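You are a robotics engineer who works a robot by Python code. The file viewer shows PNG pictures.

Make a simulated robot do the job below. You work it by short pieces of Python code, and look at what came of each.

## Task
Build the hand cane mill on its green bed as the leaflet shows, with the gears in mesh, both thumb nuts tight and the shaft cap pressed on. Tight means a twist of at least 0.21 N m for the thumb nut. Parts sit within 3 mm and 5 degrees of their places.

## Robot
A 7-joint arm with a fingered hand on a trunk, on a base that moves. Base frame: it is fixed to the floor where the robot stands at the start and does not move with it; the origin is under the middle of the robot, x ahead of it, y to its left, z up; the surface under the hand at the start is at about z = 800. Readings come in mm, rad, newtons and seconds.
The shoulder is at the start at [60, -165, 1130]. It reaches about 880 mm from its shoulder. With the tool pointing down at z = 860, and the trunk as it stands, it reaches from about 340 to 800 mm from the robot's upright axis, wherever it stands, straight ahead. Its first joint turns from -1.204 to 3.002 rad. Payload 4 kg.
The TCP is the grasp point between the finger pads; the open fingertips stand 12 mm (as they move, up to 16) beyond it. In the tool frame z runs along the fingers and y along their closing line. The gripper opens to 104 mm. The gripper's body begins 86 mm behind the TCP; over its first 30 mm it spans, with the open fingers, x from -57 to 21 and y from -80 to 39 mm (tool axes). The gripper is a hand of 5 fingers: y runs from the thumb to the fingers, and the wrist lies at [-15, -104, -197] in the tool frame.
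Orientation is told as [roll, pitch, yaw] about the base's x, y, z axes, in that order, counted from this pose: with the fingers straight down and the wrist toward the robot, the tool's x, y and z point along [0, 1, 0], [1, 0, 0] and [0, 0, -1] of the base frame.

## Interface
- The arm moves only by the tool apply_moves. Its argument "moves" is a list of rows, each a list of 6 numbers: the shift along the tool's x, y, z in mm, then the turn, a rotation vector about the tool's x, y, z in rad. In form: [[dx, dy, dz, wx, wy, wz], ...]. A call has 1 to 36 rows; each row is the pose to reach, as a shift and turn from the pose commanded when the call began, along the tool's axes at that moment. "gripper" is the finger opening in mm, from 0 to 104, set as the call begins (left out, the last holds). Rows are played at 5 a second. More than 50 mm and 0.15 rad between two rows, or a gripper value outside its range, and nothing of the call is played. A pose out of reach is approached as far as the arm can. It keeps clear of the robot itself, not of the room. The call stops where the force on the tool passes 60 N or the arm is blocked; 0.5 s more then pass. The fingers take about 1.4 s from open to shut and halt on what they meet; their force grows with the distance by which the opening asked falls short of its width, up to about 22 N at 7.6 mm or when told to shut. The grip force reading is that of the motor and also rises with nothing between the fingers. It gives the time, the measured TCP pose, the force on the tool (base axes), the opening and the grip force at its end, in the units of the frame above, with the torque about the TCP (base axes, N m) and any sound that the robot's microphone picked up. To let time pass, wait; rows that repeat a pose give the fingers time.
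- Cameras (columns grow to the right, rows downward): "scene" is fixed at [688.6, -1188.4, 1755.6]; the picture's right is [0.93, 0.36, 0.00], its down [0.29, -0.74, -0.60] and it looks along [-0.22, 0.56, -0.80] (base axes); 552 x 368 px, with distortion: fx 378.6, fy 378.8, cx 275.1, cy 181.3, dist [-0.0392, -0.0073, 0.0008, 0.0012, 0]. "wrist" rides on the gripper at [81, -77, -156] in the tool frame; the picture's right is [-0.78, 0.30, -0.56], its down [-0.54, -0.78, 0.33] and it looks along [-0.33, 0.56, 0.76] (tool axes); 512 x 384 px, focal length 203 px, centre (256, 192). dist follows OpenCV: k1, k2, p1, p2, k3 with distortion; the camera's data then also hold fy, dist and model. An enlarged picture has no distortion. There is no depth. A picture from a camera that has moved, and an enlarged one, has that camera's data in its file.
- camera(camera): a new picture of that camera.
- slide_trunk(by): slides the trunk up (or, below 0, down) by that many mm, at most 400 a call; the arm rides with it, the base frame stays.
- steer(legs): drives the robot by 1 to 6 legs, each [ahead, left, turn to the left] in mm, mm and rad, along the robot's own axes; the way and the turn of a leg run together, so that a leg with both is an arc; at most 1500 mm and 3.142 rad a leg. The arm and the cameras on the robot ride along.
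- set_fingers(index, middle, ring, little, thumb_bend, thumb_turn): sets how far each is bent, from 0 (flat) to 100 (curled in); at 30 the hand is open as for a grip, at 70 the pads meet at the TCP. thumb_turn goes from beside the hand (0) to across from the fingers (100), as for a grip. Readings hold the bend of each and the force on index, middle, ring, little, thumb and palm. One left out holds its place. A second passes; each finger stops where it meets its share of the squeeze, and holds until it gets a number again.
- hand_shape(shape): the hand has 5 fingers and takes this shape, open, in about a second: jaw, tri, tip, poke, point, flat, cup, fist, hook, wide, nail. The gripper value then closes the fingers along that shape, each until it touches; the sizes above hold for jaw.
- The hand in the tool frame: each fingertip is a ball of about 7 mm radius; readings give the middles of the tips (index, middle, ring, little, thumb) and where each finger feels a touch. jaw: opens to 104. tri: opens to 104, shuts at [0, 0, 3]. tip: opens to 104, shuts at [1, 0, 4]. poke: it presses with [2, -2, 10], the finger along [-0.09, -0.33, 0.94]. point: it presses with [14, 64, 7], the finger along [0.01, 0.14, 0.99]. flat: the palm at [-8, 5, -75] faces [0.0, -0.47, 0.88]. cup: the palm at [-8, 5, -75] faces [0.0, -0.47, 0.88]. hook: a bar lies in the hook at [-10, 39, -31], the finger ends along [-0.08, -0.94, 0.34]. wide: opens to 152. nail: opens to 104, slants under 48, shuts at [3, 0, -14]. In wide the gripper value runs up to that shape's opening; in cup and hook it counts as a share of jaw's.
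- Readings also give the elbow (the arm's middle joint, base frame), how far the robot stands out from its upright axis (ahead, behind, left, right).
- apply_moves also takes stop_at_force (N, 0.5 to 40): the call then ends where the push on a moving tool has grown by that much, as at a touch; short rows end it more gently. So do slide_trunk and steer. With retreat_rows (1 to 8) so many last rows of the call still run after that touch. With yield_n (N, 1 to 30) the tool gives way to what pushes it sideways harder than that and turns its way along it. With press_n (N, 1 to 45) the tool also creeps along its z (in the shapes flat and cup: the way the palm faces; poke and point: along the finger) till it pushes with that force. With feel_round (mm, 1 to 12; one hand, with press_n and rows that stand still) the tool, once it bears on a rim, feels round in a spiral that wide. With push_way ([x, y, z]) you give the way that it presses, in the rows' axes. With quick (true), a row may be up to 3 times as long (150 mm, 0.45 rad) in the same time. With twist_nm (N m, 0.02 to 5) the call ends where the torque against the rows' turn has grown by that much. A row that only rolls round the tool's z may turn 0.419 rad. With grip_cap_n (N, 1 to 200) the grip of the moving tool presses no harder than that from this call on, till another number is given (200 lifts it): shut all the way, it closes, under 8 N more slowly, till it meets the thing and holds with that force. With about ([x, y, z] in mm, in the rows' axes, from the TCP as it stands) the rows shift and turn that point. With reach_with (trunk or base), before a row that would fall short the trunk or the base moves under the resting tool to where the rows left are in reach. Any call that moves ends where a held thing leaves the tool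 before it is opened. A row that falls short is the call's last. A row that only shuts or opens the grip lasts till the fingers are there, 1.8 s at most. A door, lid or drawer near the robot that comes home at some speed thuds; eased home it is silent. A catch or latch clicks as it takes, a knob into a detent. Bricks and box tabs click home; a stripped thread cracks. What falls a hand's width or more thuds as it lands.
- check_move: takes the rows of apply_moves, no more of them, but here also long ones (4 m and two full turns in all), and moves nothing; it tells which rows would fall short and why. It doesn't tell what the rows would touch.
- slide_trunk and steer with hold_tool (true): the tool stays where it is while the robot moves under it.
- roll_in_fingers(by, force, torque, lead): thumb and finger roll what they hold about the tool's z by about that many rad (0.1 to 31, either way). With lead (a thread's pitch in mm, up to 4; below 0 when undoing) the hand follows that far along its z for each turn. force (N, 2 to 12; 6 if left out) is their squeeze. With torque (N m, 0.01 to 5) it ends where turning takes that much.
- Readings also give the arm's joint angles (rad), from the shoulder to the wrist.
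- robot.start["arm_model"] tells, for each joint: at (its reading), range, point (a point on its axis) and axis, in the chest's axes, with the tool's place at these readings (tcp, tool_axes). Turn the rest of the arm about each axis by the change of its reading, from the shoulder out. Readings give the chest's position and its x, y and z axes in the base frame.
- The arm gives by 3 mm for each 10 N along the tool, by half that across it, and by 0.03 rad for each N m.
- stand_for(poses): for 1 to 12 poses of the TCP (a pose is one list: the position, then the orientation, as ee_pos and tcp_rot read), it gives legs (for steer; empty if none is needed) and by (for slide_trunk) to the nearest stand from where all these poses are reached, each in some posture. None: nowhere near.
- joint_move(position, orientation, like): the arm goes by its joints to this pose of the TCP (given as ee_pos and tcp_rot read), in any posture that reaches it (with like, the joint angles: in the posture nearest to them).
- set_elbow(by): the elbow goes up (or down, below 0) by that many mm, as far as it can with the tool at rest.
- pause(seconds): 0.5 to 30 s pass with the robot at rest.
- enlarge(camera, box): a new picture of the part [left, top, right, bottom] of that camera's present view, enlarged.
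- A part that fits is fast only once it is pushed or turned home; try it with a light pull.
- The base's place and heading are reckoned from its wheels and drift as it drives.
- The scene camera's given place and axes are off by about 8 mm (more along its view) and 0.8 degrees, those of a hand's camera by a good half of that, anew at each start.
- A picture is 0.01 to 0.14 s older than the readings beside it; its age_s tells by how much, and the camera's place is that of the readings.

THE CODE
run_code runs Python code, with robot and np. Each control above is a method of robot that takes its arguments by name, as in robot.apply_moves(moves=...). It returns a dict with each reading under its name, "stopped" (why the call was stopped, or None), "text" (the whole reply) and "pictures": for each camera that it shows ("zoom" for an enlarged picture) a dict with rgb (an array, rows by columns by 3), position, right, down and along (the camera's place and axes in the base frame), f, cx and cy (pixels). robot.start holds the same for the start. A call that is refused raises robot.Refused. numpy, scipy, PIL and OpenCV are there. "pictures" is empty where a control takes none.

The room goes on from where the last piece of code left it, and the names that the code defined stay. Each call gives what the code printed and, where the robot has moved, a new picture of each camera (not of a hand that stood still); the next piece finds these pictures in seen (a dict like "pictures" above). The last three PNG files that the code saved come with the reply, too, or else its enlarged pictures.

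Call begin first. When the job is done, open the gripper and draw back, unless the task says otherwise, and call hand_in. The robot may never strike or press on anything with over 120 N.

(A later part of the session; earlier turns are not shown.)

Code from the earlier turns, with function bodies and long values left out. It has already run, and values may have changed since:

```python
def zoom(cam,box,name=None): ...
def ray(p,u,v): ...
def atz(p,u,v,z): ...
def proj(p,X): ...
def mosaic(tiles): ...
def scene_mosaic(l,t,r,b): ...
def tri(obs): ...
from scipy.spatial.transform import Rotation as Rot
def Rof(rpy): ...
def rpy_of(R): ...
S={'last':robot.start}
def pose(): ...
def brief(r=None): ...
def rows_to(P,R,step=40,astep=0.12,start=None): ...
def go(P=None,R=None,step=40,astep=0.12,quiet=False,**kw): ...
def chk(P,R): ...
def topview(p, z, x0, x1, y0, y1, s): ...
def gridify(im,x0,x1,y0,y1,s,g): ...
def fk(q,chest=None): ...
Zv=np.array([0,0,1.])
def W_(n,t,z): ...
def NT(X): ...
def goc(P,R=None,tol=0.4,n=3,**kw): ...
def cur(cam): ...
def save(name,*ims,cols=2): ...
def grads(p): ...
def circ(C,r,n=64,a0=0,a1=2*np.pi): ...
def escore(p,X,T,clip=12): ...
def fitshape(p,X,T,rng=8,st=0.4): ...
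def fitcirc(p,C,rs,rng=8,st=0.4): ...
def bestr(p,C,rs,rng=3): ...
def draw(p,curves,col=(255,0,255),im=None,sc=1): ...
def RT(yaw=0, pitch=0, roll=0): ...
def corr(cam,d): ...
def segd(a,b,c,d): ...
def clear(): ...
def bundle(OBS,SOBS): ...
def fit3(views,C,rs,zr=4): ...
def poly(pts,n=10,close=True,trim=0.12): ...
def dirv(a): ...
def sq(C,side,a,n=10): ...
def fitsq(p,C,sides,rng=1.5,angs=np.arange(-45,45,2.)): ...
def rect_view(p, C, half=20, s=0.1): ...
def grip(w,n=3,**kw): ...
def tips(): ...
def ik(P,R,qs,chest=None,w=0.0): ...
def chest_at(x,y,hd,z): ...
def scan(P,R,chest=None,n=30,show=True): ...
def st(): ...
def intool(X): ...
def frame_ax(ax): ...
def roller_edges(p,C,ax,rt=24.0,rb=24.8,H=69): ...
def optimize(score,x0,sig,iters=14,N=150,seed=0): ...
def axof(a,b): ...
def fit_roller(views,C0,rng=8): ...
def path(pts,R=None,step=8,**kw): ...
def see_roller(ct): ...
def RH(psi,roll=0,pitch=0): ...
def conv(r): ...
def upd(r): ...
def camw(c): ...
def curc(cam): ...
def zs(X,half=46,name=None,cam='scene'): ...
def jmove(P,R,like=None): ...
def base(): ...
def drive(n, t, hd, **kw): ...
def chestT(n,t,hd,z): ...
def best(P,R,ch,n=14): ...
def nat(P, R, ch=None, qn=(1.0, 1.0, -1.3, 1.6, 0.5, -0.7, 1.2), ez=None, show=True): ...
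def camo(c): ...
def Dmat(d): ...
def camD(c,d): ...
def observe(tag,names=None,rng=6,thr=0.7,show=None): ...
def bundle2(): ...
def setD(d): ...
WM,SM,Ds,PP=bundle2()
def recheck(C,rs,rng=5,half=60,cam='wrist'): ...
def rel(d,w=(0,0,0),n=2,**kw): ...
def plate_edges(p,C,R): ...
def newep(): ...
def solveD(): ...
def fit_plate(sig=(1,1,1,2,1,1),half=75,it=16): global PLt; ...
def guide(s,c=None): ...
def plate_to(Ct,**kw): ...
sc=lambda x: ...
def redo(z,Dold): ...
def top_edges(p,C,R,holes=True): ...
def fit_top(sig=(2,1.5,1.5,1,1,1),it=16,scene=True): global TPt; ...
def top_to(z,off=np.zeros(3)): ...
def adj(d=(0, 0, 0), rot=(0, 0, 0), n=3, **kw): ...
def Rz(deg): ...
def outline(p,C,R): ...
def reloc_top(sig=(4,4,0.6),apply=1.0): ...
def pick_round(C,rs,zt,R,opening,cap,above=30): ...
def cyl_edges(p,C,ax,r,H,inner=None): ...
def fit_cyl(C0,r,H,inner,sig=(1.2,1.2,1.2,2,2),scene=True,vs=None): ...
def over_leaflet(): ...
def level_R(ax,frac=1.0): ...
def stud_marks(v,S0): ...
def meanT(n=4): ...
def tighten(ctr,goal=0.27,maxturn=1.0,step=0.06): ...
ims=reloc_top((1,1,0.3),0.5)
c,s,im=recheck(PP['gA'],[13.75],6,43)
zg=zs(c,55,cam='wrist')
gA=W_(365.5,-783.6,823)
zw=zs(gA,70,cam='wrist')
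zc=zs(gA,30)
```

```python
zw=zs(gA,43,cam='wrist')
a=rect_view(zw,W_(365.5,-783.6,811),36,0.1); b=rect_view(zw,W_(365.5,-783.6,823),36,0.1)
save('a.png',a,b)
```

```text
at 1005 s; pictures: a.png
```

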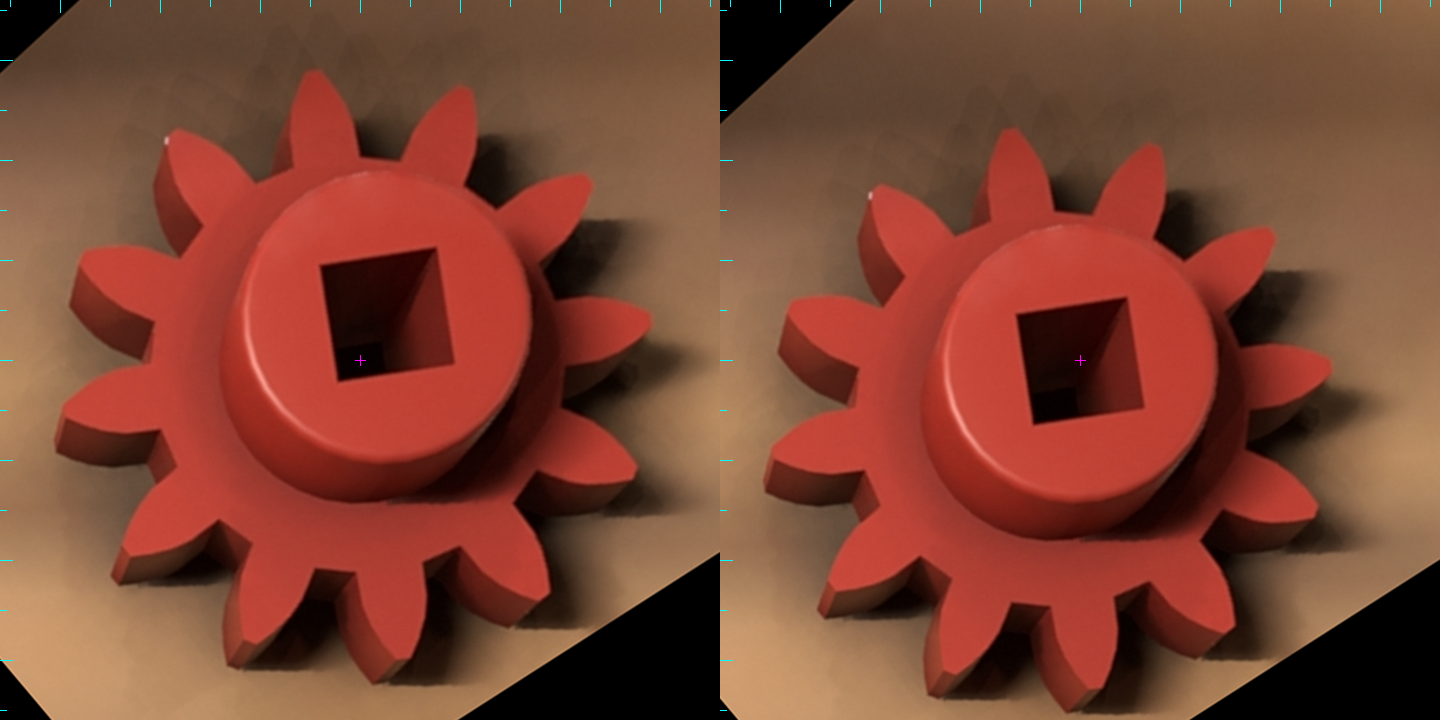

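```python
GP=dict(H=12.,rt=29.7,w=[3.3,3.4,2.9,2.1,0.8],rh=13.6,s=11.1)
def gear_local(GP):
    rr=np.array([20.7,23,25,27,GP['rt']]); w=np.array(GP['w'])
    from scipy.interpolate import CubicSpline
    cs=CubicSpline(rr,w); r=np.linspace(21.5,GP['rt']-0.5,5); X=[];T=[]
    for k in range(12):
        a=np.radians(30*k); Rm=np.array([[np.cos(a),-np.sin(a),0],[np.sin(a),np.cos(a),0],[0,0,1]])
        for sg in(1,-1):
            X.append(np.stack([r,sg*cs(r),0*r-GP['H']],1)@Rm.T); t=np.stack([1+0*r,sg*cs(r,1),0*r],1); T.append((t/np.linalg.norm(t,axis=1)[:,None])@Rm.T)
    x,t=circ(np.zeros(3),GP['rh'],48); X.append(x);T.append(t)
    h=GP['s']/2; x,t=poly([[h,h,0],[-h,h,0],[-h,-h,0],[h,-h,0]],12); X.append(x);T.append(t)
    return np.vstack(X),np.vstack(T)
GL=gear_local(GP)
def Rg(ang,tn=0,tt=0):
    # gear axes: x along table angle ang, z up, tilted toward n by tn and toward t by tt (deg)
    R0=np.stack([dirv(ang),dirv(ang+90),Zv],1); ax=axof(tn,tt); ax=ax/np.linalg.norm(ax); w=np.cross(Zv,ax)
    return Rot.from_rotvec(w).as_matrix()@R0
def gear_edges(C,R,GL_=None):
    X,T=GL_ or GL; return C+X@R.T, T@R.T
zc=zs(gA,46)
def sc(x):
    g=dict(H=x[3],rt=x[4],w=x[5:10],rh=x[10],s=x[11]); L=gear_local(g)
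    return escore(zw,*gear_edges(W_(x[0],x[1],823),Rg(x[2]),L)).mean()
x,s=optimize(sc,[365.5,-783.6,8,12,29.7,3.3,3.4,2.9,2.1,0.8,13.6,11.1],[.5,.5,1,.5,.3,.2,.2,.2,.2,.2,.2,.2],iters=20,N=120)
print(x.round(2),s)
GP=dict(H=x[3],rt=x[4],w=x[5:10],rh=x[10],s=x[11]); GL=gear_local(GP)
sc2=lambda y: escore(zc,*gear_edges(W_(y[0],y[1],823),Rg(y[2]))).mean()
y,s=optimize(sc2,x[:3],[1,1,1]); print(y,s)
save('a.png',draw(zw,[gear_edges(W_(x[0],x[1],823),Rg(x[2]))[0]]),draw(zc,[gear_edges(W_(y[0],y[1],823),Rg(y[2]))[0]]))
```

```text
[ 365.4 -783.6    8.8   13.    28.9    3.3    3.3    3.     2.3    1.2   13.8   11.2] 0.7958741278464536
[ 366.7 -783.     8.6] 0.7554428474848872
at 1005 s; pictures: a.png
```

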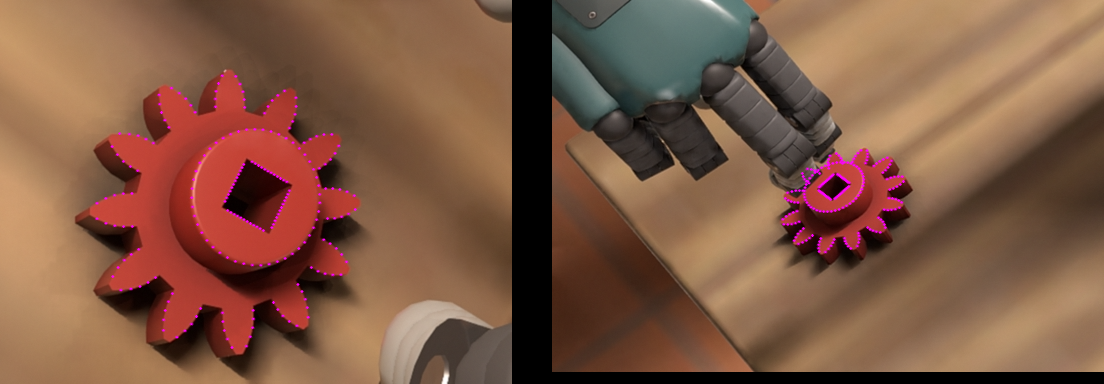

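```python
gA=W_(365.7,-783.4,823.3)
print(S['last']['fingertips'])
for z in (880,822): print(chk(np.r_[gA[:2],z],RH(22)))
goc(np.r_[gA[:2],855],RH(22),tol=0.9,step=15,gripper=46); st(); r=upd(robot.pause(seconds=0.5)); print(r['fingertips'])
def fit_gear(C0,ang,tilt=(0,0),cams=('wrist','scene'),sig=(1.2,1.2,1.,2,1.5,1.5),half=43,free_z=True,vs=None):
    vs=vs or [zs(C0,half if c=='wrist' else 46,cam=c) for c in cams]
    def sc(x):
        return sum(escore(v,*gear_edges(x[:3]+(x[6:9] if i else 0),Rg(*x[3:6]))).mean() for i,v in enumerate(vs))-0.006*np.sum(x[6:9]**2)
    x,s=max((optimize(sc,np.r_[C0,ang,tilt,0,0,0],list(sig)+[0.7]*3,iters=18,N=140,seed=k) for k in range(2)),key=lambda a:a[1])
    print('hub',NT(x[:3]),'ang %.1f tilt n,t'%x[3],x[4:6],'scene off',NT(x[6:9]),'score %.2f'%s,'in tool',intool(x[:3]))
    return x[:3],x[3:6],[draw(v,[gear_edges(x[:3]+(x[6:9] if i else 0),Rg(*x[3:6]))[0]]) for i,v in enumerate(vs)]
C,an,ims=fit_gear(gA,8.8); save('a.png',*ims)
```

```text
[[7.9, 31.2, 3.7], [-9.8, 31.2, 3.8], [-25.3, -6.5, -55.5], [-36.5, -8.9, -61.9], [-1.1, -31.8, 3.6]]
every row is in reach
fingertips at the last pose, as now bent (base frame): [[85.0, -852.0, 875.0], [85.0, -870.0, 875.0], [47.0, -885.0, 935.0], [46.0, -896.0, 942.0], [22.0, -861.0, 877.0]]
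every row is in reach
fingertips at the last pose, as now bent (base frame): [[85.0, -852.0, 817.0], [85.0, -870.0, 817.0], [47.0, -886.0, 877.0], [46.0, -897.0, 884.0], [22.0, -861.0, 819.0]]
t 1009.9 pos [50.1, -863.5, 854.8] rot [-0.014, -0.002, -0.0041] F [0.7, -0.3, 0.3] T [0.02, 0.02, 0.02] w 46.4 gf 0.0 ff [0.1, 0.0, 0.1, 0.0, 0.0, 0.1] stop None
q [1.325, 1.337, -2.534, 1.578, -1.524, -0.276, 2.981] {'fore': 247, 'upper': 418, 'cam': 182, 'elbow': array([ 157., -860., 1357.]), 'chest': 1392.1} []
[[8.7, 30.0, 4.8], [-9.2, 29.9, 3.9], [-25.4, -7.1, -56.4], [-36.5, -8.9, -61.9], [-0.4, -30.1, 3.0]]
hub [ 366.5 -784.   822.9] ang 8.8 tilt n,t [-0.4  0.1] scene off [ 0.1  1.1 -0.1] score 1.37 in tool [-0.4  1.3 33.6]
at 1010 s; pictures: scene, wrist, a.png
```

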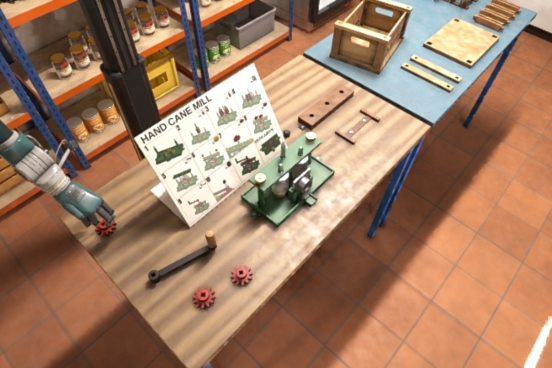

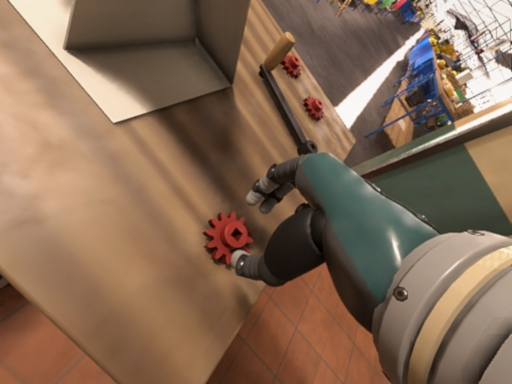

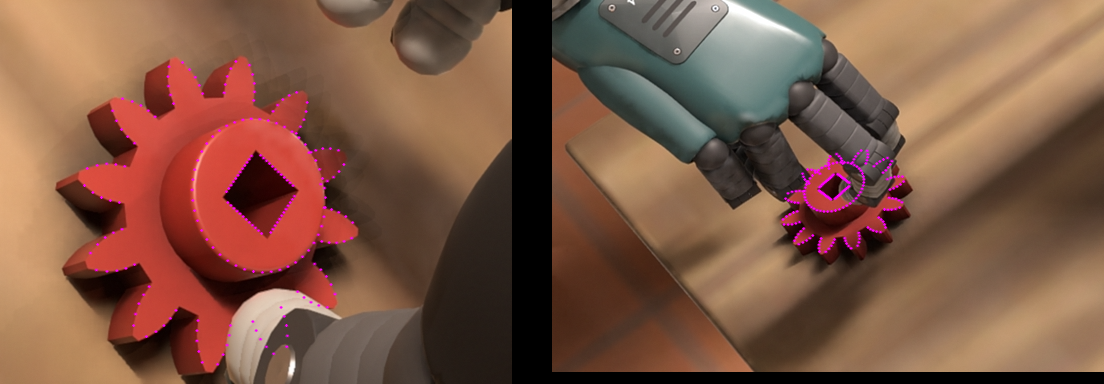

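```python
R=RH(22); P=np.r_[(C-R@[-0.3,1.0,0])[:2],822.3]
goc(P,R,tol=0.7,stop_at_force=4); st(); upd(robot.pause(seconds=0.5))
C,an,ims=fit_gear(C,8.8,cams=('wrist',)); save('a.png',*ims)
```

```text
t 1013.0 pos [49.2, -864.5, 828.2] rot [-0.023, 0.006, -0.0031] F [0.2, -1.2, -0.4] T [0.0, -0.02, 0.0] w 46.4 gf 0.1 ff [0.0, 0.0, 0.0, 0.0, 0.0, 0.1] stop None
q [1.002, 1.311, -2.21, 1.494, -1.562, -0.262, 2.979] {'fore': 249, 'upper': 403, 'cam': 193, 'elbow': array([ 157., -858., 1325.]), 'chest': 1392.9} ['out of reach, approached as far as the arm can: row 1 (row 1: joint 7 at its end (1 is at the shoulder); short by 6.0 mm and 0.035 rad)']
hub [ 365.6 -783.7  820.9] ang 8.8 tilt n,t [0.1 0.1] scene off [-0. -0.  0.] score 0.71 in tool [1.4 0.9 7.4]
at 1013 s; pictures: scene, wrist, a.png
```

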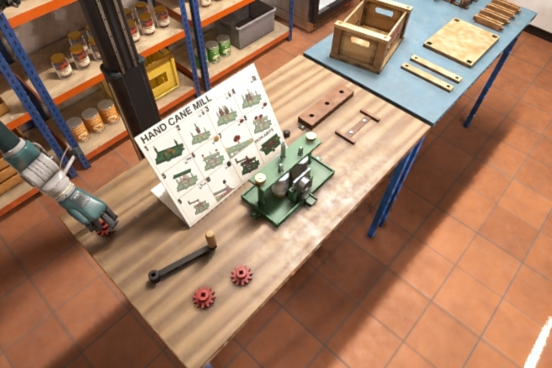

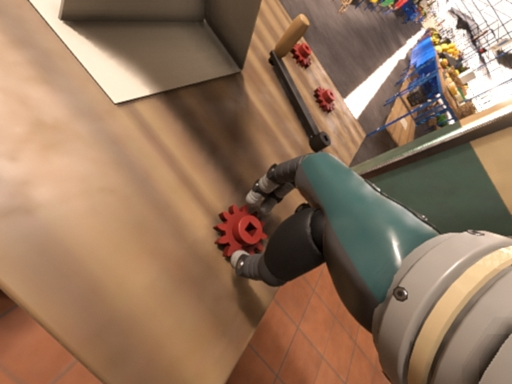

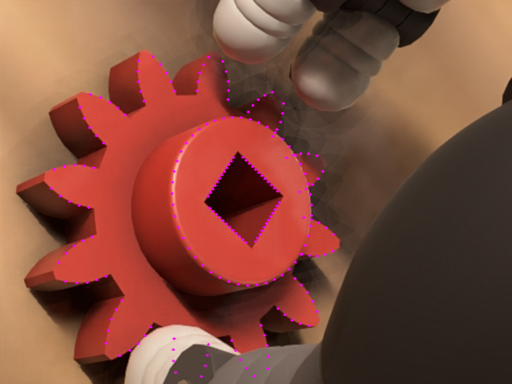

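```python
go(pose()[0]+[0,0,30],step=15); st()
print([ (j['range']) for j in robot.start['arm_model']['joints']] if 'joints' in robot.start['arm_model'] else robot.start['arm_model'])
```

```text
t 1014.3 pos [50.4, -863.1, 857.4] rot [-0.023, 0.006, -0.0031] F [-0.6, 0.0, 0.5] T [0.0, -0.05, -0.02] w 46.4 gf 0.0 ff [0.0, 0.0, 0.0, 0.0, 0.0, 0.1] stop None
q [1.007, 1.408, -2.121, 1.59, -1.543, -0.168, 2.901] {'fore': 244, 'upper': 424, 'cam': 179, 'elbow': array([ 131., -867., 1344.]), 'chest': 1392.6} []
{'at': [-0.29287, 1.4488, 1.38858, 1.97467, 1.6825, -2.00975, 0.31154], 'range': [[-1.15192, 2.96706], [-0.40143, 2.56563], [-2.56563, 2.56563], [0.03491, 2.51327], [-2.86234, 2.86234], [-2.00713, 2.00713], [-3.00197, 3.00197]], 'point': [[59.3, -90.3, 0.3], [59.3, -160.3, 0.6], [55.7, -261.6, -10.9], [56.4, -500.3, -19.9], [103.6, -490.4, 72.6], [197.6, -428.7, 258.9], [230.7, -429.0, 215.0]], 'axis': [[0.0, -1.0, 0.0041], [-0.9576, 0.0012, 0.2881], [-0.035, -0.993, -0.1124], [-0.8899, -0.0202, 0.4557], [0.432, 0.2836, 0.8561], [0.2447, -0.9505, 0.1914], [0.6022, -0.0057, -0.7983]], 'slides': [False, False, False, False, False, False, False], 'tcp': [302.1, -415.1, 61.6], 'tool_axes': [[0.0, 1.0, -0.0072], [1.0, 0.0, 0.0005], [0.0005, -0.0072, -1.0]]}
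at 1014 s; pictures: scene, wrist
```

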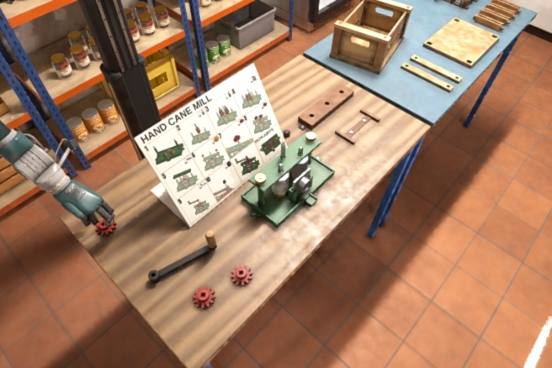

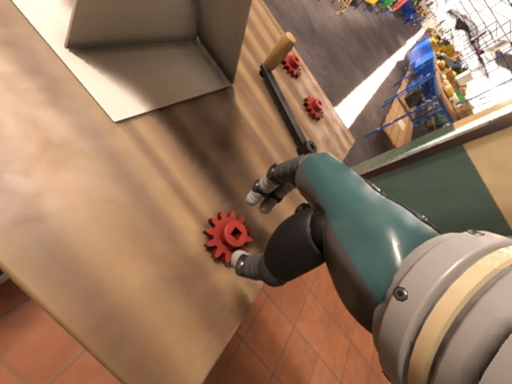

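```python
for psi in (0,8,14,22):
    print('pick',psi); nat(np.r_[gA[:2],822],RH(psi),qn=(0.8,1.3,-1.8,1.5,-0.5,-0.5,2.0))
for psi in (-35,-26,-20,-13,0,13):
    print('place',psi); nat(W_(615,-309.7,940),RH(psi)); nat(W_(615,-309.7,1030),RH(psi))
```

```text
pick 0
   err 0.0 m 0.96 clr 227 [ 0.07  1.3  -1.08  1.56 -0.39 -0.27  1.88] [  95. -860. 1286.]
pick 8
   err 0.0 m 1.00 clr 238 [-0.01  1.29 -0.96  1.52 -0.45 -0.13  1.79] [  88. -860. 1283.]
pick 14
   err 0.0 m 1.03 clr 245 [-0.05  1.28 -0.89  1.48 -0.43 -0.03  1.67] [  84. -859. 1280.]
pick 22
   err 0.0 m 1.08 clr 253 [-0.01  1.28 -0.92  1.43 -0.31  0.1   1.45] [  89. -858. 1279.]
place -35
   err 0.0 m 0.43 clr 143 [ 1.27  0.03 -1.93  1.01  0.83 -1.29  1.99] [ 380. -510. 1284.]
   err 0.0 m 0.50 clr 204 [ 1.33  0.13 -1.73  1.22  0.78 -1.51  1.91] [ 389. -542. 1310.]
place -26
   err 0.0 m 0.48 clr 140 [ 1.28  0.08 -1.94  1.09  0.77 -1.21  1.9 ] [ 382. -528. 1286.]
   err 0.0 m 0.55 clr 198 [ 1.29  0.19 -1.66  1.29  0.7  -1.46  1.77] [ 385. -562. 1298.]
place -20
   err 0.0 m 0.52 clr 139 [ 1.27  0.12 -1.93  1.14  0.74 -1.16  1.83] [ 382. -540. 1286.]
   err 0.0 m 0.59 clr 195 [ 1.26  0.22 -1.62  1.33  0.65 -1.42  1.66] [ 381. -574. 1290.]
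place -13
   err 0.0 m 0.56 clr 137 [ 1.27  0.16 -1.93  1.18  0.7  -1.1   1.74] [ 381. -554. 1286.]
   err 0.0 m 0.64 clr 190 [ 1.22  0.26 -1.56  1.37  0.6  -1.36  1.54] [ 376. -587. 1279.]
place 0
   err 0.0 m 0.62 clr 138 [ 1.28  0.22 -1.94  1.23  0.68 -0.94  1.58] [ 381. -575. 1291.]
   err 0.0 m 0.73 clr 189 [ 1.21  0.32 -1.55  1.42  0.62 -1.22  1.33] [ 371. -609. 1278.]
place 13
   err 0.0 m 0.62 clr 142 [ 1.29  0.27 -1.95  1.25  0.7  -0.78  1.37] [ 380. -592. 1294.]
   err 0.0 m 0.78 clr 188 [ 1.2   0.38 -1.53  1.44  0.67 -1.08  1.09] [ 366. -627. 1277.]
at 1014 s; pictures: none, as the robot has not moved
```

```python
goc(np.r_[gA[:2],875],RH(16),tol=1.5,step=15); st()
r=upd(robot.set_elbow(by=-45)); brief(r); st()
R=RH(16); P=np.r_[(gA-R@[-0.3,1.0,0])[:2],850]
goc(P,R,tol=0.8,step=15); st(); upd(robot.pause(seconds=0.5))
C,an,ims=fit_gear(gA,8.8); save('a.png',*ims)
```

```text
t 1017.6 pos [49.9, -863.6, 874.2] rot [0.004, 0.004, -0.1021] F [0.4, -1.0, -0.4] T [0.03, 0.01, 0.0] w 46.4 gf 0.1 ff [0.0, 0.0, 0.0, 0.1, 0.0, 0.1] stop None
q [1.052, 1.457, -2.128, 1.656, -1.161, -0.152, 2.595] {'fore': 242, 'upper': 431, 'cam': 166, 'elbow': array([ 122., -872., 1354.]), 'chest': 1392.6} []
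t 1019.6 pos [49.9, -861.7, 876.3] rot [0.002, 0.002, -0.1031] F [0.4, 1.0, 1.2] T [0.01, 0.01, 0.03] w 46.4 gf 0.1 ff [0.0, 0.0, 0.0, 0.0, 0.1, 0.1] stop None
q [0.056, 1.468, -1.033, 1.672, -0.51, -0.07, 1.848] {'fore': 240, 'upper': 435, 'cam': 165, 'elbow': array([  91., -874., 1336.]), 'chest': 1389.3} ['out of reach, approached as far as the arm can: row 1']
t 1022.9 pos [50.4, -861.6, 849.6] rot [0.004, 0.0, -0.1051] F [0.2, 0.7, -0.3] T [-0.01, -0.02, 0.01] w 46.4 gf 0.1 ff [0.1, 0.0, 0.0, 0.0, 0.1, 0.0] stop None
q [-0.003, 1.382, -0.965, 1.59, -0.552, -0.052, 1.838] {'fore': 242, 'upper': 427, 'cam': 173, 'elbow': array([  90., -871., 1313.]), 'chest': 1389.4} []
hub [ 366.2 -783.5  822.4] ang 8.7 tilt n,t [-0.  0.] scene off [0.  0.4 0.1] score 1.32 in tool [-1.5  0.8 27.4]
at 1023 s; pictures: scene, wrist, a.png
```

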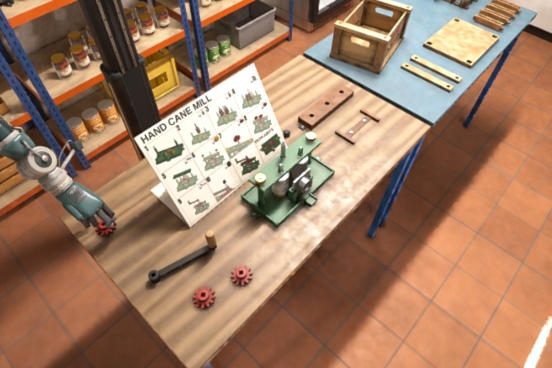

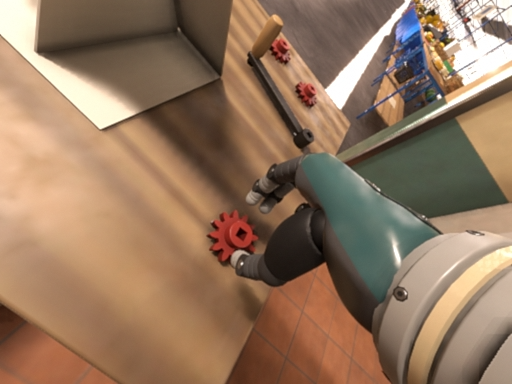

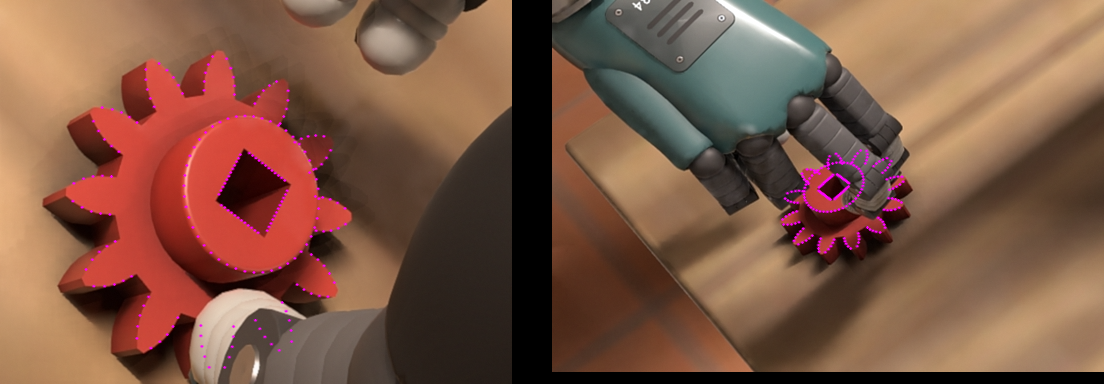

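```python
P=np.r_[(C-R@[-0.3,1.0,0])[:2],821.8]
goc(P,R,tol=0.7,stop_at_force=4); st(); upd(robot.pause(seconds=0.5))
C,an,ims=fit_gear(C,8.8,cams=('wrist',)); save('a.png',*ims)
```

```text
t 1027.1 pos [50.7, -862.8, 822.0] rot [0.001, 0.004, -0.1011] F [0.9, 0.0, -0.1] T [0.07, 0.02, 0.02] w 46.3 gf 0.1 ff [0.0, 0.2, 0.0, 0.0, 0.0, 0.0] stop None
q [-0.019, 1.299, -0.932, 1.494, -0.571, -0.017, 1.803] {'fore': 246, 'upper': 416, 'cam': 185, 'elbow': array([  87., -858., 1283.]), 'chest': 1389.4} []
hub [ 366.1 -784.4  822.5] ang 8.7 tilt n,t [-0.7 -0.1] scene off [ 0.1  0.2 -0. ] score 0.68 in tool [-1.4  0.  -0.4]
at 1028 s; pictures: scene, wrist, a.png
```

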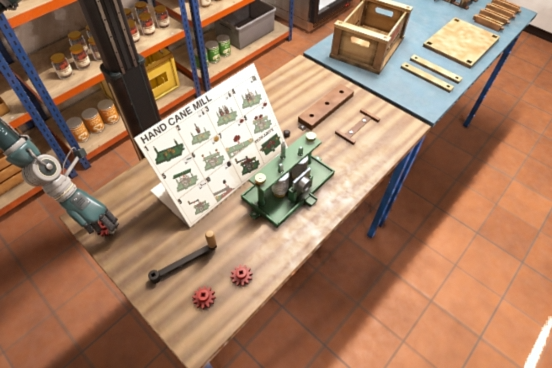

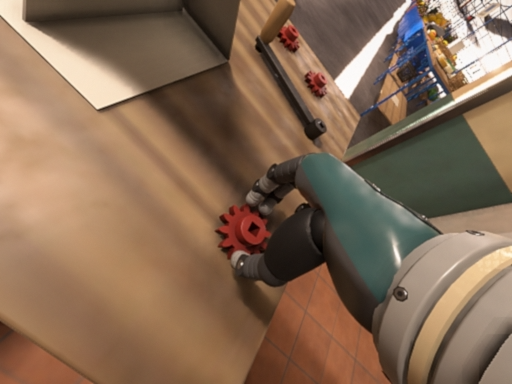

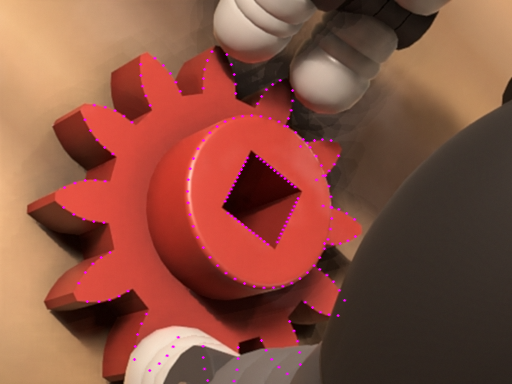

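```python
rel([-0.9,-0.7,0.8])
r=grip(0,6,grip_cap_n=12); print(r['fingertips'])
go(pose()[0]+[0,0,25],step=6); r=upd(robot.pause(seconds=0.5)); brief(r); print(r['fingertips'])
p,Rc=pose(); C,an,ims=fit_gear(p+Rc@[-0.3,1,-1.5],8.8,sig=(1.2,1.2,1,3,3,3)); save('a.png',*ims)
```

```text
t 1029.0 pos [48.0, -863.3, 822.1] rot [0.001, 0.004, -0.1011] F [1.0, -0.5, 1.3] T [0.0, -0.03, 0.0] w 46.6 gf 0.2 ff [0.1, 0.9, 0.0, 0.0, 0.0, 0.0] stop None
t 1030.5 pos [49.5, -862.2, 820.9] rot [0.001, 0.002, -0.1011] F [0.7, -0.3, 2.6] T [0.01, -0.02, -0.02] w 39.6 gf 5.1 ff [2.8, 1.9, 0.0, 0.0, 3.4, 0.1] stop None
[[8.6, 25.0, 4.1], [-8.6, 30.2, 3.7], [-23.5, -5.9, -58.4], [-36.2, -7.1, -65.5], [-0.2, -27.6, 3.1]]
t 1031.5 pos [47.0, -865.0, 827.3] rot [0.001, 0.004, -0.1011] F [0.0, -0.3, 0.5] T [0.0, 0.03, -0.03] w 24.9 gf 0.0 ff [0.9, 0.0, 0.0, 0.0, 0.9, 0.0] stop stopped in row 3: the held thing left the tool; the commanded pose is now the measured one
t 1032.0 pos [47.4, -864.7, 827.3] rot [0.001, 0.004, -0.1011] F [1.4, -0.5, 0.6] T [0.0, -0.04, -0.01] w 21.3 gf 8.5 ff [2.6, 0.6, 0.1, 0.1, 3.2, 0.0] stop None
[[9.3, 16.2, 4.2], [-9.0, 18.3, 4.6], [-24.3, -6.8, -56.5], [-37.1, -8.3, -62.2], [0.3, -20.2, 3.4]]
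hub [ 362.5 -784.5  823.3] ang 8.1 tilt n,t [-0.1 -0.7] scene off [ 0.2  0.1 -0.5] score 0.97 in tool [ 1.8 -0.3  4. ]
at 1032 s; pictures: scene, wrist, a.png
```

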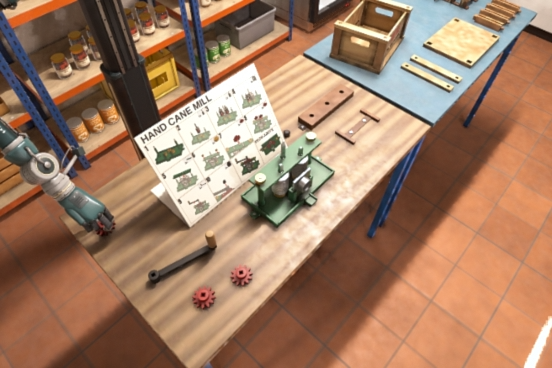

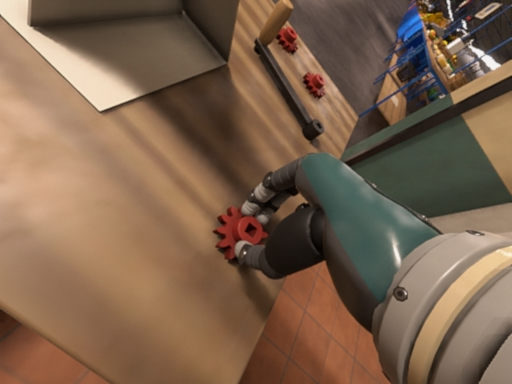

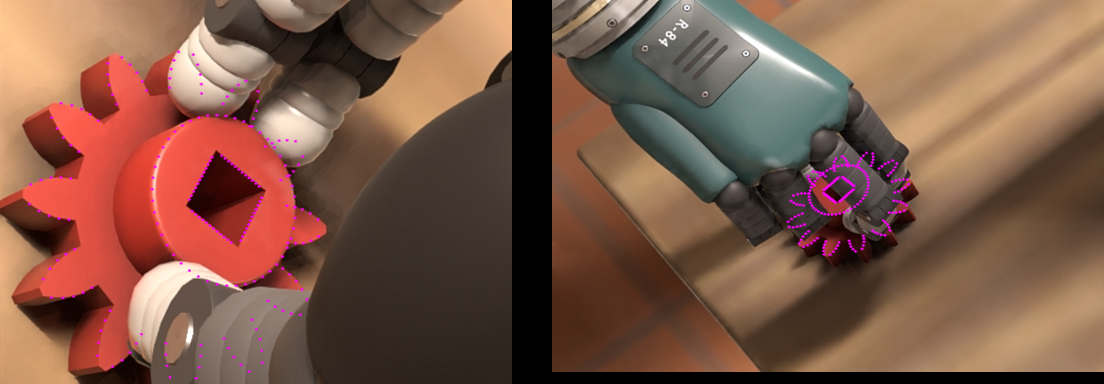

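```python
grip(37,4); upd(robot.pause(seconds=0.5))
C,an,ims=fit_gear(C,8.3,cams=('wrist',))
P=np.r_[(C-R@[-0.3,1.0,0])[:2],823.6]
goc(P,R,tol=0.7,stop_at_force=3); upd(robot.pause(seconds=0.5))
C,an,ims=fit_gear(C,8.3,cams=('wrist',)); save('a.png',*ims)
```

```text
t 1034.2 pos [47.3, -864.7, 827.3] rot [0.001, 0.004, -0.1011] F [0.6, -0.5, -0.1] T [0.0, -0.03, 0.03] w 35.8 gf 0.2 ff [0.0, 0.1, 0.0, 0.0, 0.0, 0.1] stop None
hub [ 363.6 -784.9  822.6] ang 9.0 tilt n,t [-0.1  0.5] scene off [ 0.  0. -0.] score 0.68 in tool [1.1 0.7 4.8]
t 1037.3 pos [47.5, -862.0, 823.6] rot [-0.002, 0.003, -0.0961] F [0.5, 0.1, -0.2] T [-0.02, 0.0, -0.01] w 35.8 gf 0.0 ff [0.0, 0.1, 0.0, 0.0, 0.0, 0.0] stop None
hub [ 363.5 -785.7  823. ] ang 9.0 tilt n,t [0.2 0.3] scene off [-0. -0.  0.] score 0.66 in tool [-2.3  0.4  0.6]
at 1038 s; pictures: scene, wrist, a.png
```

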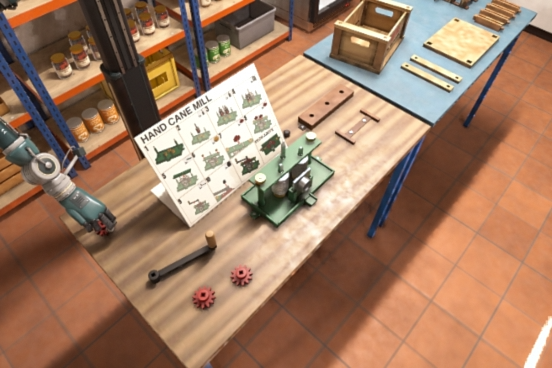

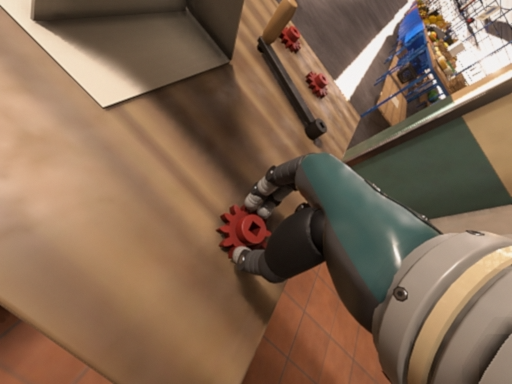

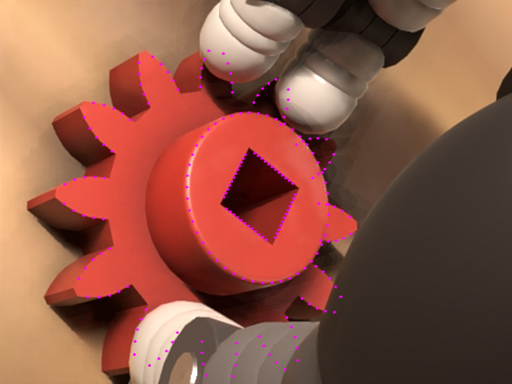

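```python
rel([-1.6,-0.3,0.5])
r=grip(0,6,grip_cap_n=12); print(r['fingertips'])
p,Rc=pose(); C,an,ims=fit_gear(p+Rc@[-0.3,1,0],8.8,sig=(1.2,1.2,1,3,3,3),cams=('wrist',)); save('a.png',*ims)
```

```text
t 1038.5 pos [47.8, -864.4, 822.8] rot [-0.002, 0.002, -0.0961] F [0.3, 0.3, 1.4] T [-0.02, -0.04, 0.0] w 35.6 gf 0.1 ff [0.7, 0.0, 0.1, 0.0, 0.1, 0.0] stop None
t 1040.4 pos [47.5, -864.5, 822.5] rot [-0.002, 0.002, -0.0961] F [0.3, 0.5, 0.3] T [-0.02, 0.03, 0.01] w 22.5 gf 12.0 ff [5.3, 4.1, 0.0, 0.0, 9.4, 0.0] stop None
[[8.7, 14.4, 4.0], [-8.6, 16.1, 2.4], [-23.8, -7.2, -62.0], [-35.8, -7.6, -68.0], [0.5, -20.2, 1.8]]
hub [ 361.2 -786.8  822. ] ang 10.8 tilt n,t [-0.3  0.2] scene off [ 0.  0. -0.] score 0.61 in tool [-0.3 -2.3  0.5]
at 1040 s; pictures: scene, wrist, a.png
```

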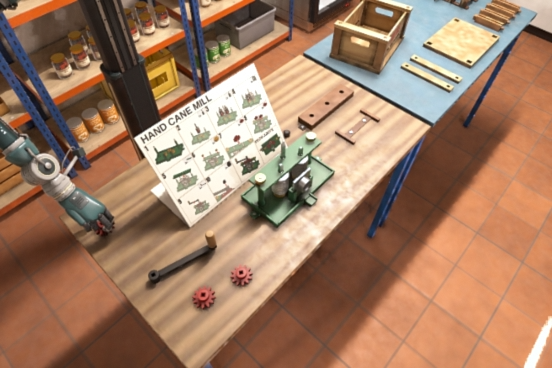

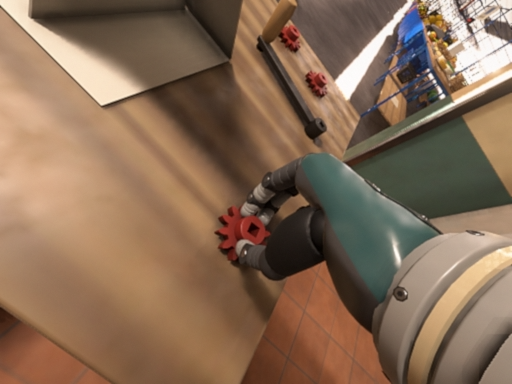

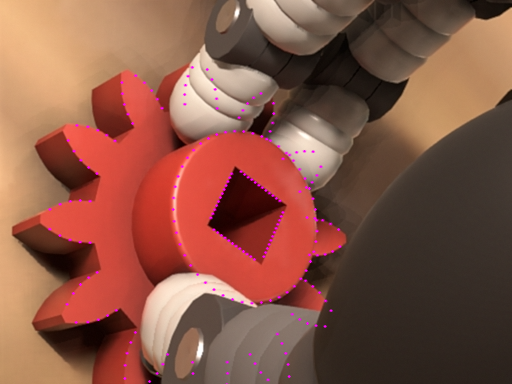

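```python
go(pose()[0]+[0,0,25],step=6); r=upd(robot.pause(seconds=0.5)); brief(r); print(r['fingertips'])
p,Rc=pose(); C,an,ims=fit_gear(p+Rc@[-0.3,-2.3,0.5],10.8,sig=(1.2,1.2,1,3,3,3)); save('a.png',*ims)
```

```text
t 1041.8 pos [47.9, -864.1, 847.7] rot [-0.003, 0.002, -0.0961] F [-0.4, 0.0, -1.8] T [-0.01, 0.03, -0.01] w 21.5 gf 12.4 ff [5.1, 4.2, 0.0, 0.1, 9.1, 0.1] stop None
t 1042.3 pos [47.9, -864.0, 847.3] rot [-0.002, 0.003, -0.0961] F [-0.2, -0.2, -1.5] T [-0.02, 0.03, 0.01] w 21.5 gf 11.9 ff [5.1, 4.4, 0.1, 0.0, 9.0, 0.0] stop None
[[8.7, 14.4, 4.0], [-8.6, 16.1, 2.4], [-25.3, -5.3, -64.7], [-37.2, -4.8, -71.1], [-1.0, -20.0, 2.3]]
hub [ 361.7 -786.   846.7] ang 12.5 tilt n,t [0.8 0.5] scene off [ 0.1  0.4 -0.1] score 0.94 in tool [-0.2 -1.9  0.6]
at 1042 s; pictures: scene, wrist, a.png
```

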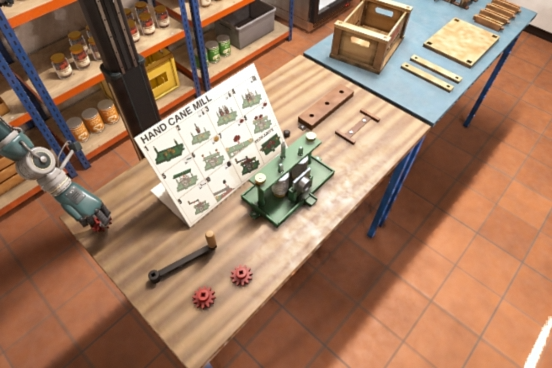

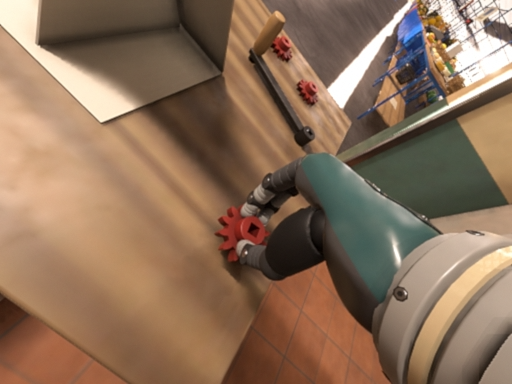

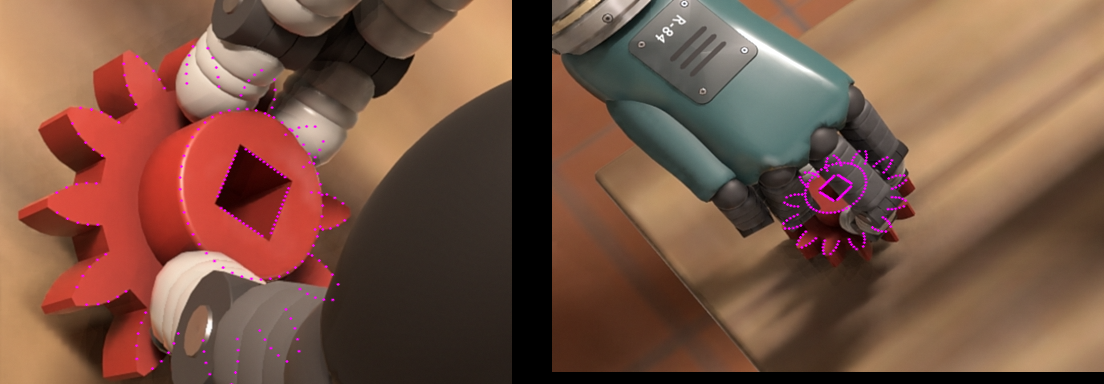

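```python
r=upd(robot.pause(seconds=6)); brief(r); print(r['fingertips'])
C,an,ims=fit_gear(C,12.5,sig=(1.2,1.2,1,3,3,3),cams=('wrist',)); save('a.png',*ims)
print(r['text'])
```

```text
t 1048.3 pos [47.9, -863.9, 847.2] rot [-0.002, 0.003, -0.0961] F [-0.2, 0.5, -2.1] T [0.0, 0.01, -0.01] w 20.5 gf 11.9 ff [5.1, 5.0, 0.1, 0.1, 9.9, 0.1] stop None
[[8.7, 14.4, 4.0], [-8.6, 16.1, 2.4], [-24.8, -3.5, -64.5], [-37.2, -4.8, -71.1], [0.5, -20.7, 2.9]]
hub [ 361.4 -785.2  846.7] ang 11.2 tilt n,t [0.7 0.8] scene off [ 0. -0.  0.] score 0.61 in tool [ 0.5 -1.9  0.5]
t: 1048.3
ee_pos: [50.0, -862.6, 847.2]
tcp_rot: [-0.002, 0.003, -0.103]
force: [-0.2, 0.5, -2.1]
mean force: [0.03, -0.04, -1.8]
ft_torque: [0.0, 0.01, -0.01]
width: 20.5
gripper_force: 11.9
shape: tri
bend: [64.0, 64.0, 100.0, 100.0, 60.0, 100.0]
finger forces: [5.1, 5.0, 0.1, 0.1, 9.9, 0.1]
fingertips: [[8.7, 14.4, 4.0], [-8.6, 16.1, 2.4], [-24.8, -3.5, -64.5], [-37.2, -4.8, -71.1], [0.5, -20.7, 2.9]]
touch: [[7.1, 10.6, 3.3], [-6.2, 11.6, 2.6], -, -, [0.3, -15.3, 3.1]]
joint angles: [-0.035, 1.381, -0.934, 1.583, -0.531, -0.045, 1.799]
elbow: [-235.7, -832.3, 1310.0]
trunk travel left (down, up): [-885.0, 25.0]
robot x, y, heading: [-144.5, -344.5, -0.324]
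stands out: [407.0, 240.0, 240.0, 562.0]
chest position: [-146.3, -349.4, 1389.4]
chest axes: [[0.948, -0.3183, -0.001], [0.3183, 0.948, 0.0044], [-0.0004, -0.0044, 1.0]]
at 1048 s; pictures: scene, wrist, a.png
```

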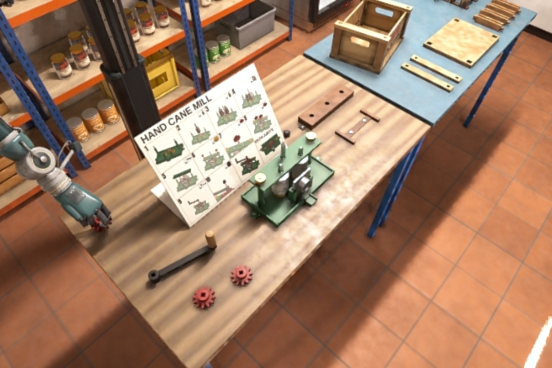

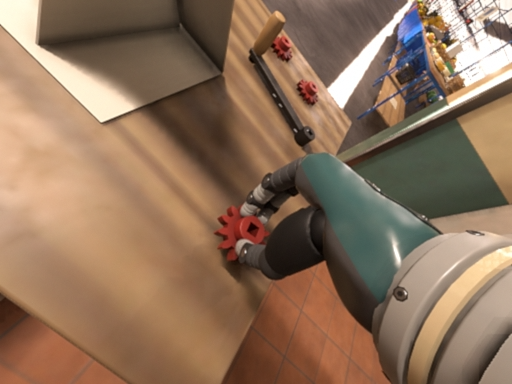

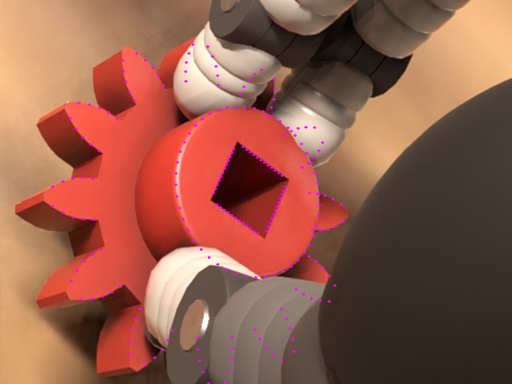

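```python
path([W_(365,-786,900),W_(420,-790,960),W_(520,-780,1020)],RH(8),step=16); st()
path([W_(600,-720,1050),W_(625,-620,1060)],RH(0),step=16); st()
```

```text
t 1054.1 pos [194.5, -917.3, 1021.1] rot [-0.003, 0.003, -0.2361] F [0.0, 0.3, -2.1] T [0.01, 0.0, -0.02] w 20.3 gf 12.4 ff [5.7, 7.4, 0.1, 0.0, 10.0, 0.1] stop None
q [0.541, 1.407, -0.93, 1.644, 1.227, -0.569, 0.244] {'fore': 246, 'upper': 424, 'cam': 150, 'elbow': array([ 125., -866., 1339.]), 'chest': 1394.5} []
t 1058.5 pos [351.6, -807.2, 1061.5] rot [0.007, -0.001, -0.3771] F [-0.3, 0.2, -2.5] T [-0.02, 0.04, 0.02] w 20.5 gf 12.4 ff [6.2, 7.2, 0.0, 0.0, 10.4, 0.0] stop None
q [0.876, 0.955, -0.976, 1.607, 0.796, -1.054, 0.696] {'fore': 207, 'upper': 299, 'cam': 218, 'elbow': array([ 240., -792., 1265.]), 'chest': 1390.3} []
at 1059 s; pictures: scene, wrist
```

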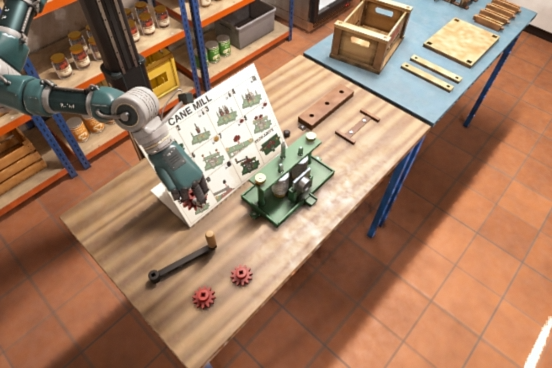

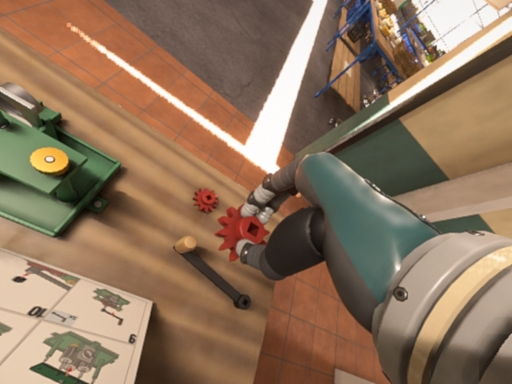

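```python
path([W_(625,-500,1060),W_(622,-370,1050)],RH(-10),step=14); st()
upd(robot.pause(seconds=0.5))
ims=reloc_top(apply=0)
p,Rc=pose(); C,an,im2=fit_gear(p+Rc@[0.3,-2,0.5],-15,sig=(1.2,1.2,1,3,3,3)); save('a.png',*ims,*im2)
```

```text
t 1064.7 pos [441.6, -575.3, 1045.3] rot [0.001, 0.001, -0.5551] F [0.3, -0.1, -1.6] T [-0.02, 0.0, 0.01] w 20.1 gf 11.9 ff [5.6, 5.1, 0.1, 0.0, 9.5, 0.0] stop None
q [0.96, 0.372, -1.11, 1.506, 0.387, -1.464, 1.185] {'fore': 144, 'upper': 150, 'cam': 215, 'elbow': array([ 335., -629., 1212.]), 'chest': 1390.0} []
seen offset [-0.5 -0.3] deg 0.09 score 0.49
hub [ 623.2 -371.4 1046.5] ang -13.0 tilt n,t [ 1.8 -0.6] scene off [0.2 0.3 0.4] score 1.04 in tool [ 0.2  0.4 -1.2]
at 1065 s; pictures: scene, wrist, a.png
```

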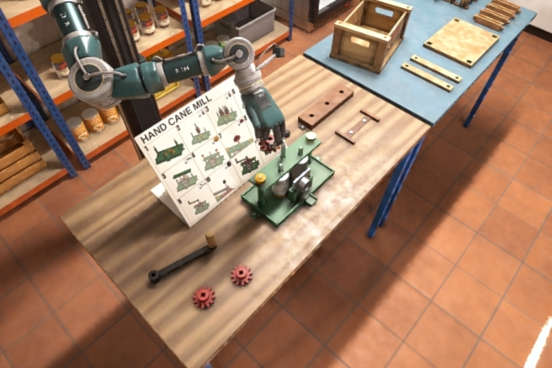

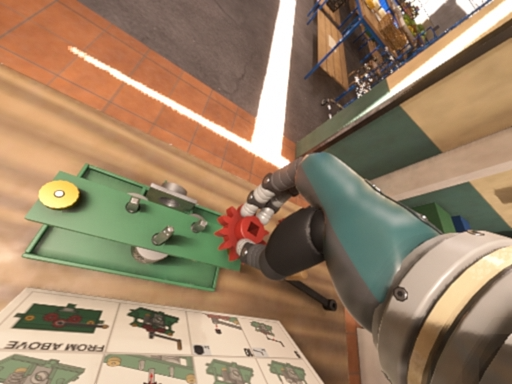

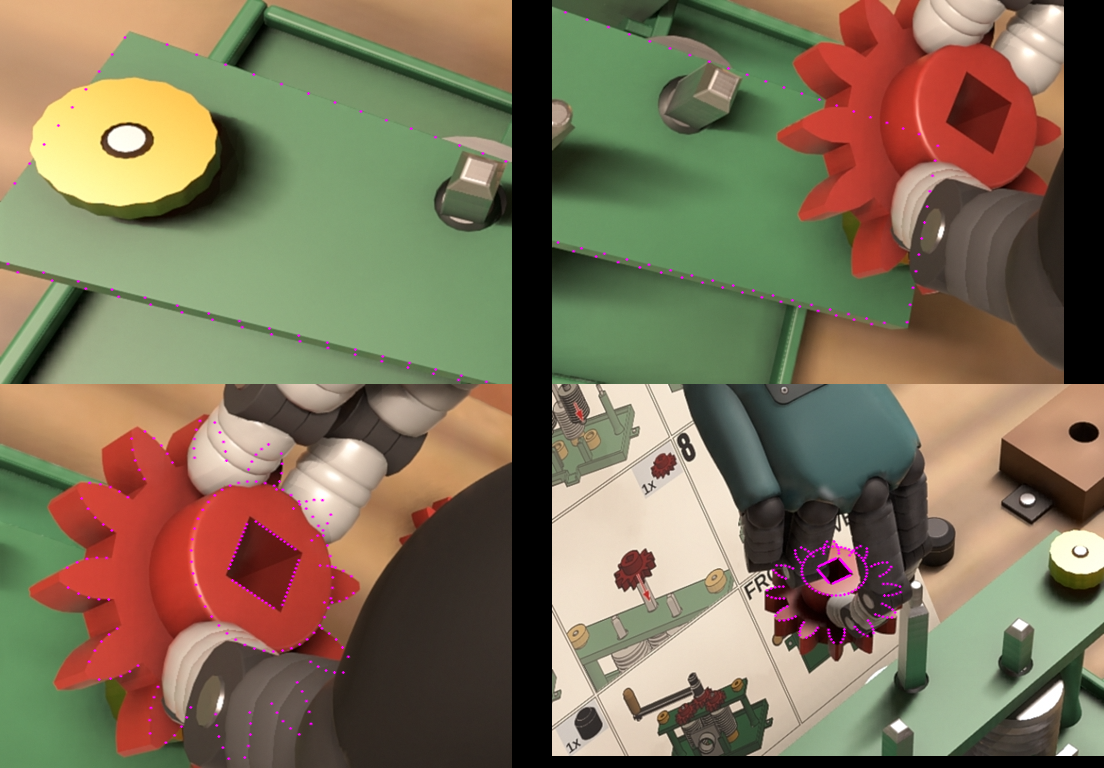

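```python
r=upd(robot.set_elbow(by=85)); brief(r); st(); print(r['fingertips'])
goc(W_(622,-370,1040),RH(-18),tol=1.5,step=10); st(); upd(robot.pause(seconds=0.5))
z0=zs(W_(615,-309.7,965),43,cam='wrist'); z1=zs(W_(615,-309.7,965))
save('a.png',z0,z1,rect_view(z0,W_(615,-309.7,971),16,0.0833),rect_view(z1,W_(615,-309.7,971),16,0.0833))
```

```text
t 1066.4 pos [441.9, -575.3, 1045.4] rot [0.001, -0.001, -0.5561] F [0.0, 0.3, -1.9] T [0.02, 0.03, -0.02] w 19.8 gf 11.7 ff [4.9, 5.8, 0.0, 0.0, 9.5, 0.0] stop None
q [1.285, 0.44, -1.587, 1.508, 0.665, -1.304, 1.47] {'fore': 207, 'upper': 232, 'cam': 215, 'elbow': array([ 369., -643., 1302.]), 'chest': 1388.2} []
[[9.6, 14.1, 3.6], [-9.2, 16.6, 4.0], [-24.8, -3.5, -64.5], [-37.2, -4.8, -71.1], [-0.7, -19.3, 1.7]]
t 1069.2 pos [440.1, -573.0, 1040.0] rot [-0.002, 0.001, -0.6911] F [-0.6, -0.3, -1.5] T [0.01, -0.01, 0.04] w 19.8 gf 12.4 ff [5.0, 5.7, 0.1, 0.1, 9.5, 0.1] stop None
q [1.264, 0.396, -1.585, 1.473, 0.641, -1.388, 1.588] {'fore': 202, 'upper': 224, 'cam': 212, 'elbow': array([ 370., -630., 1295.]), 'chest': 1392.3} []
at 1070 s; pictures: scene, wrist, a.png
```

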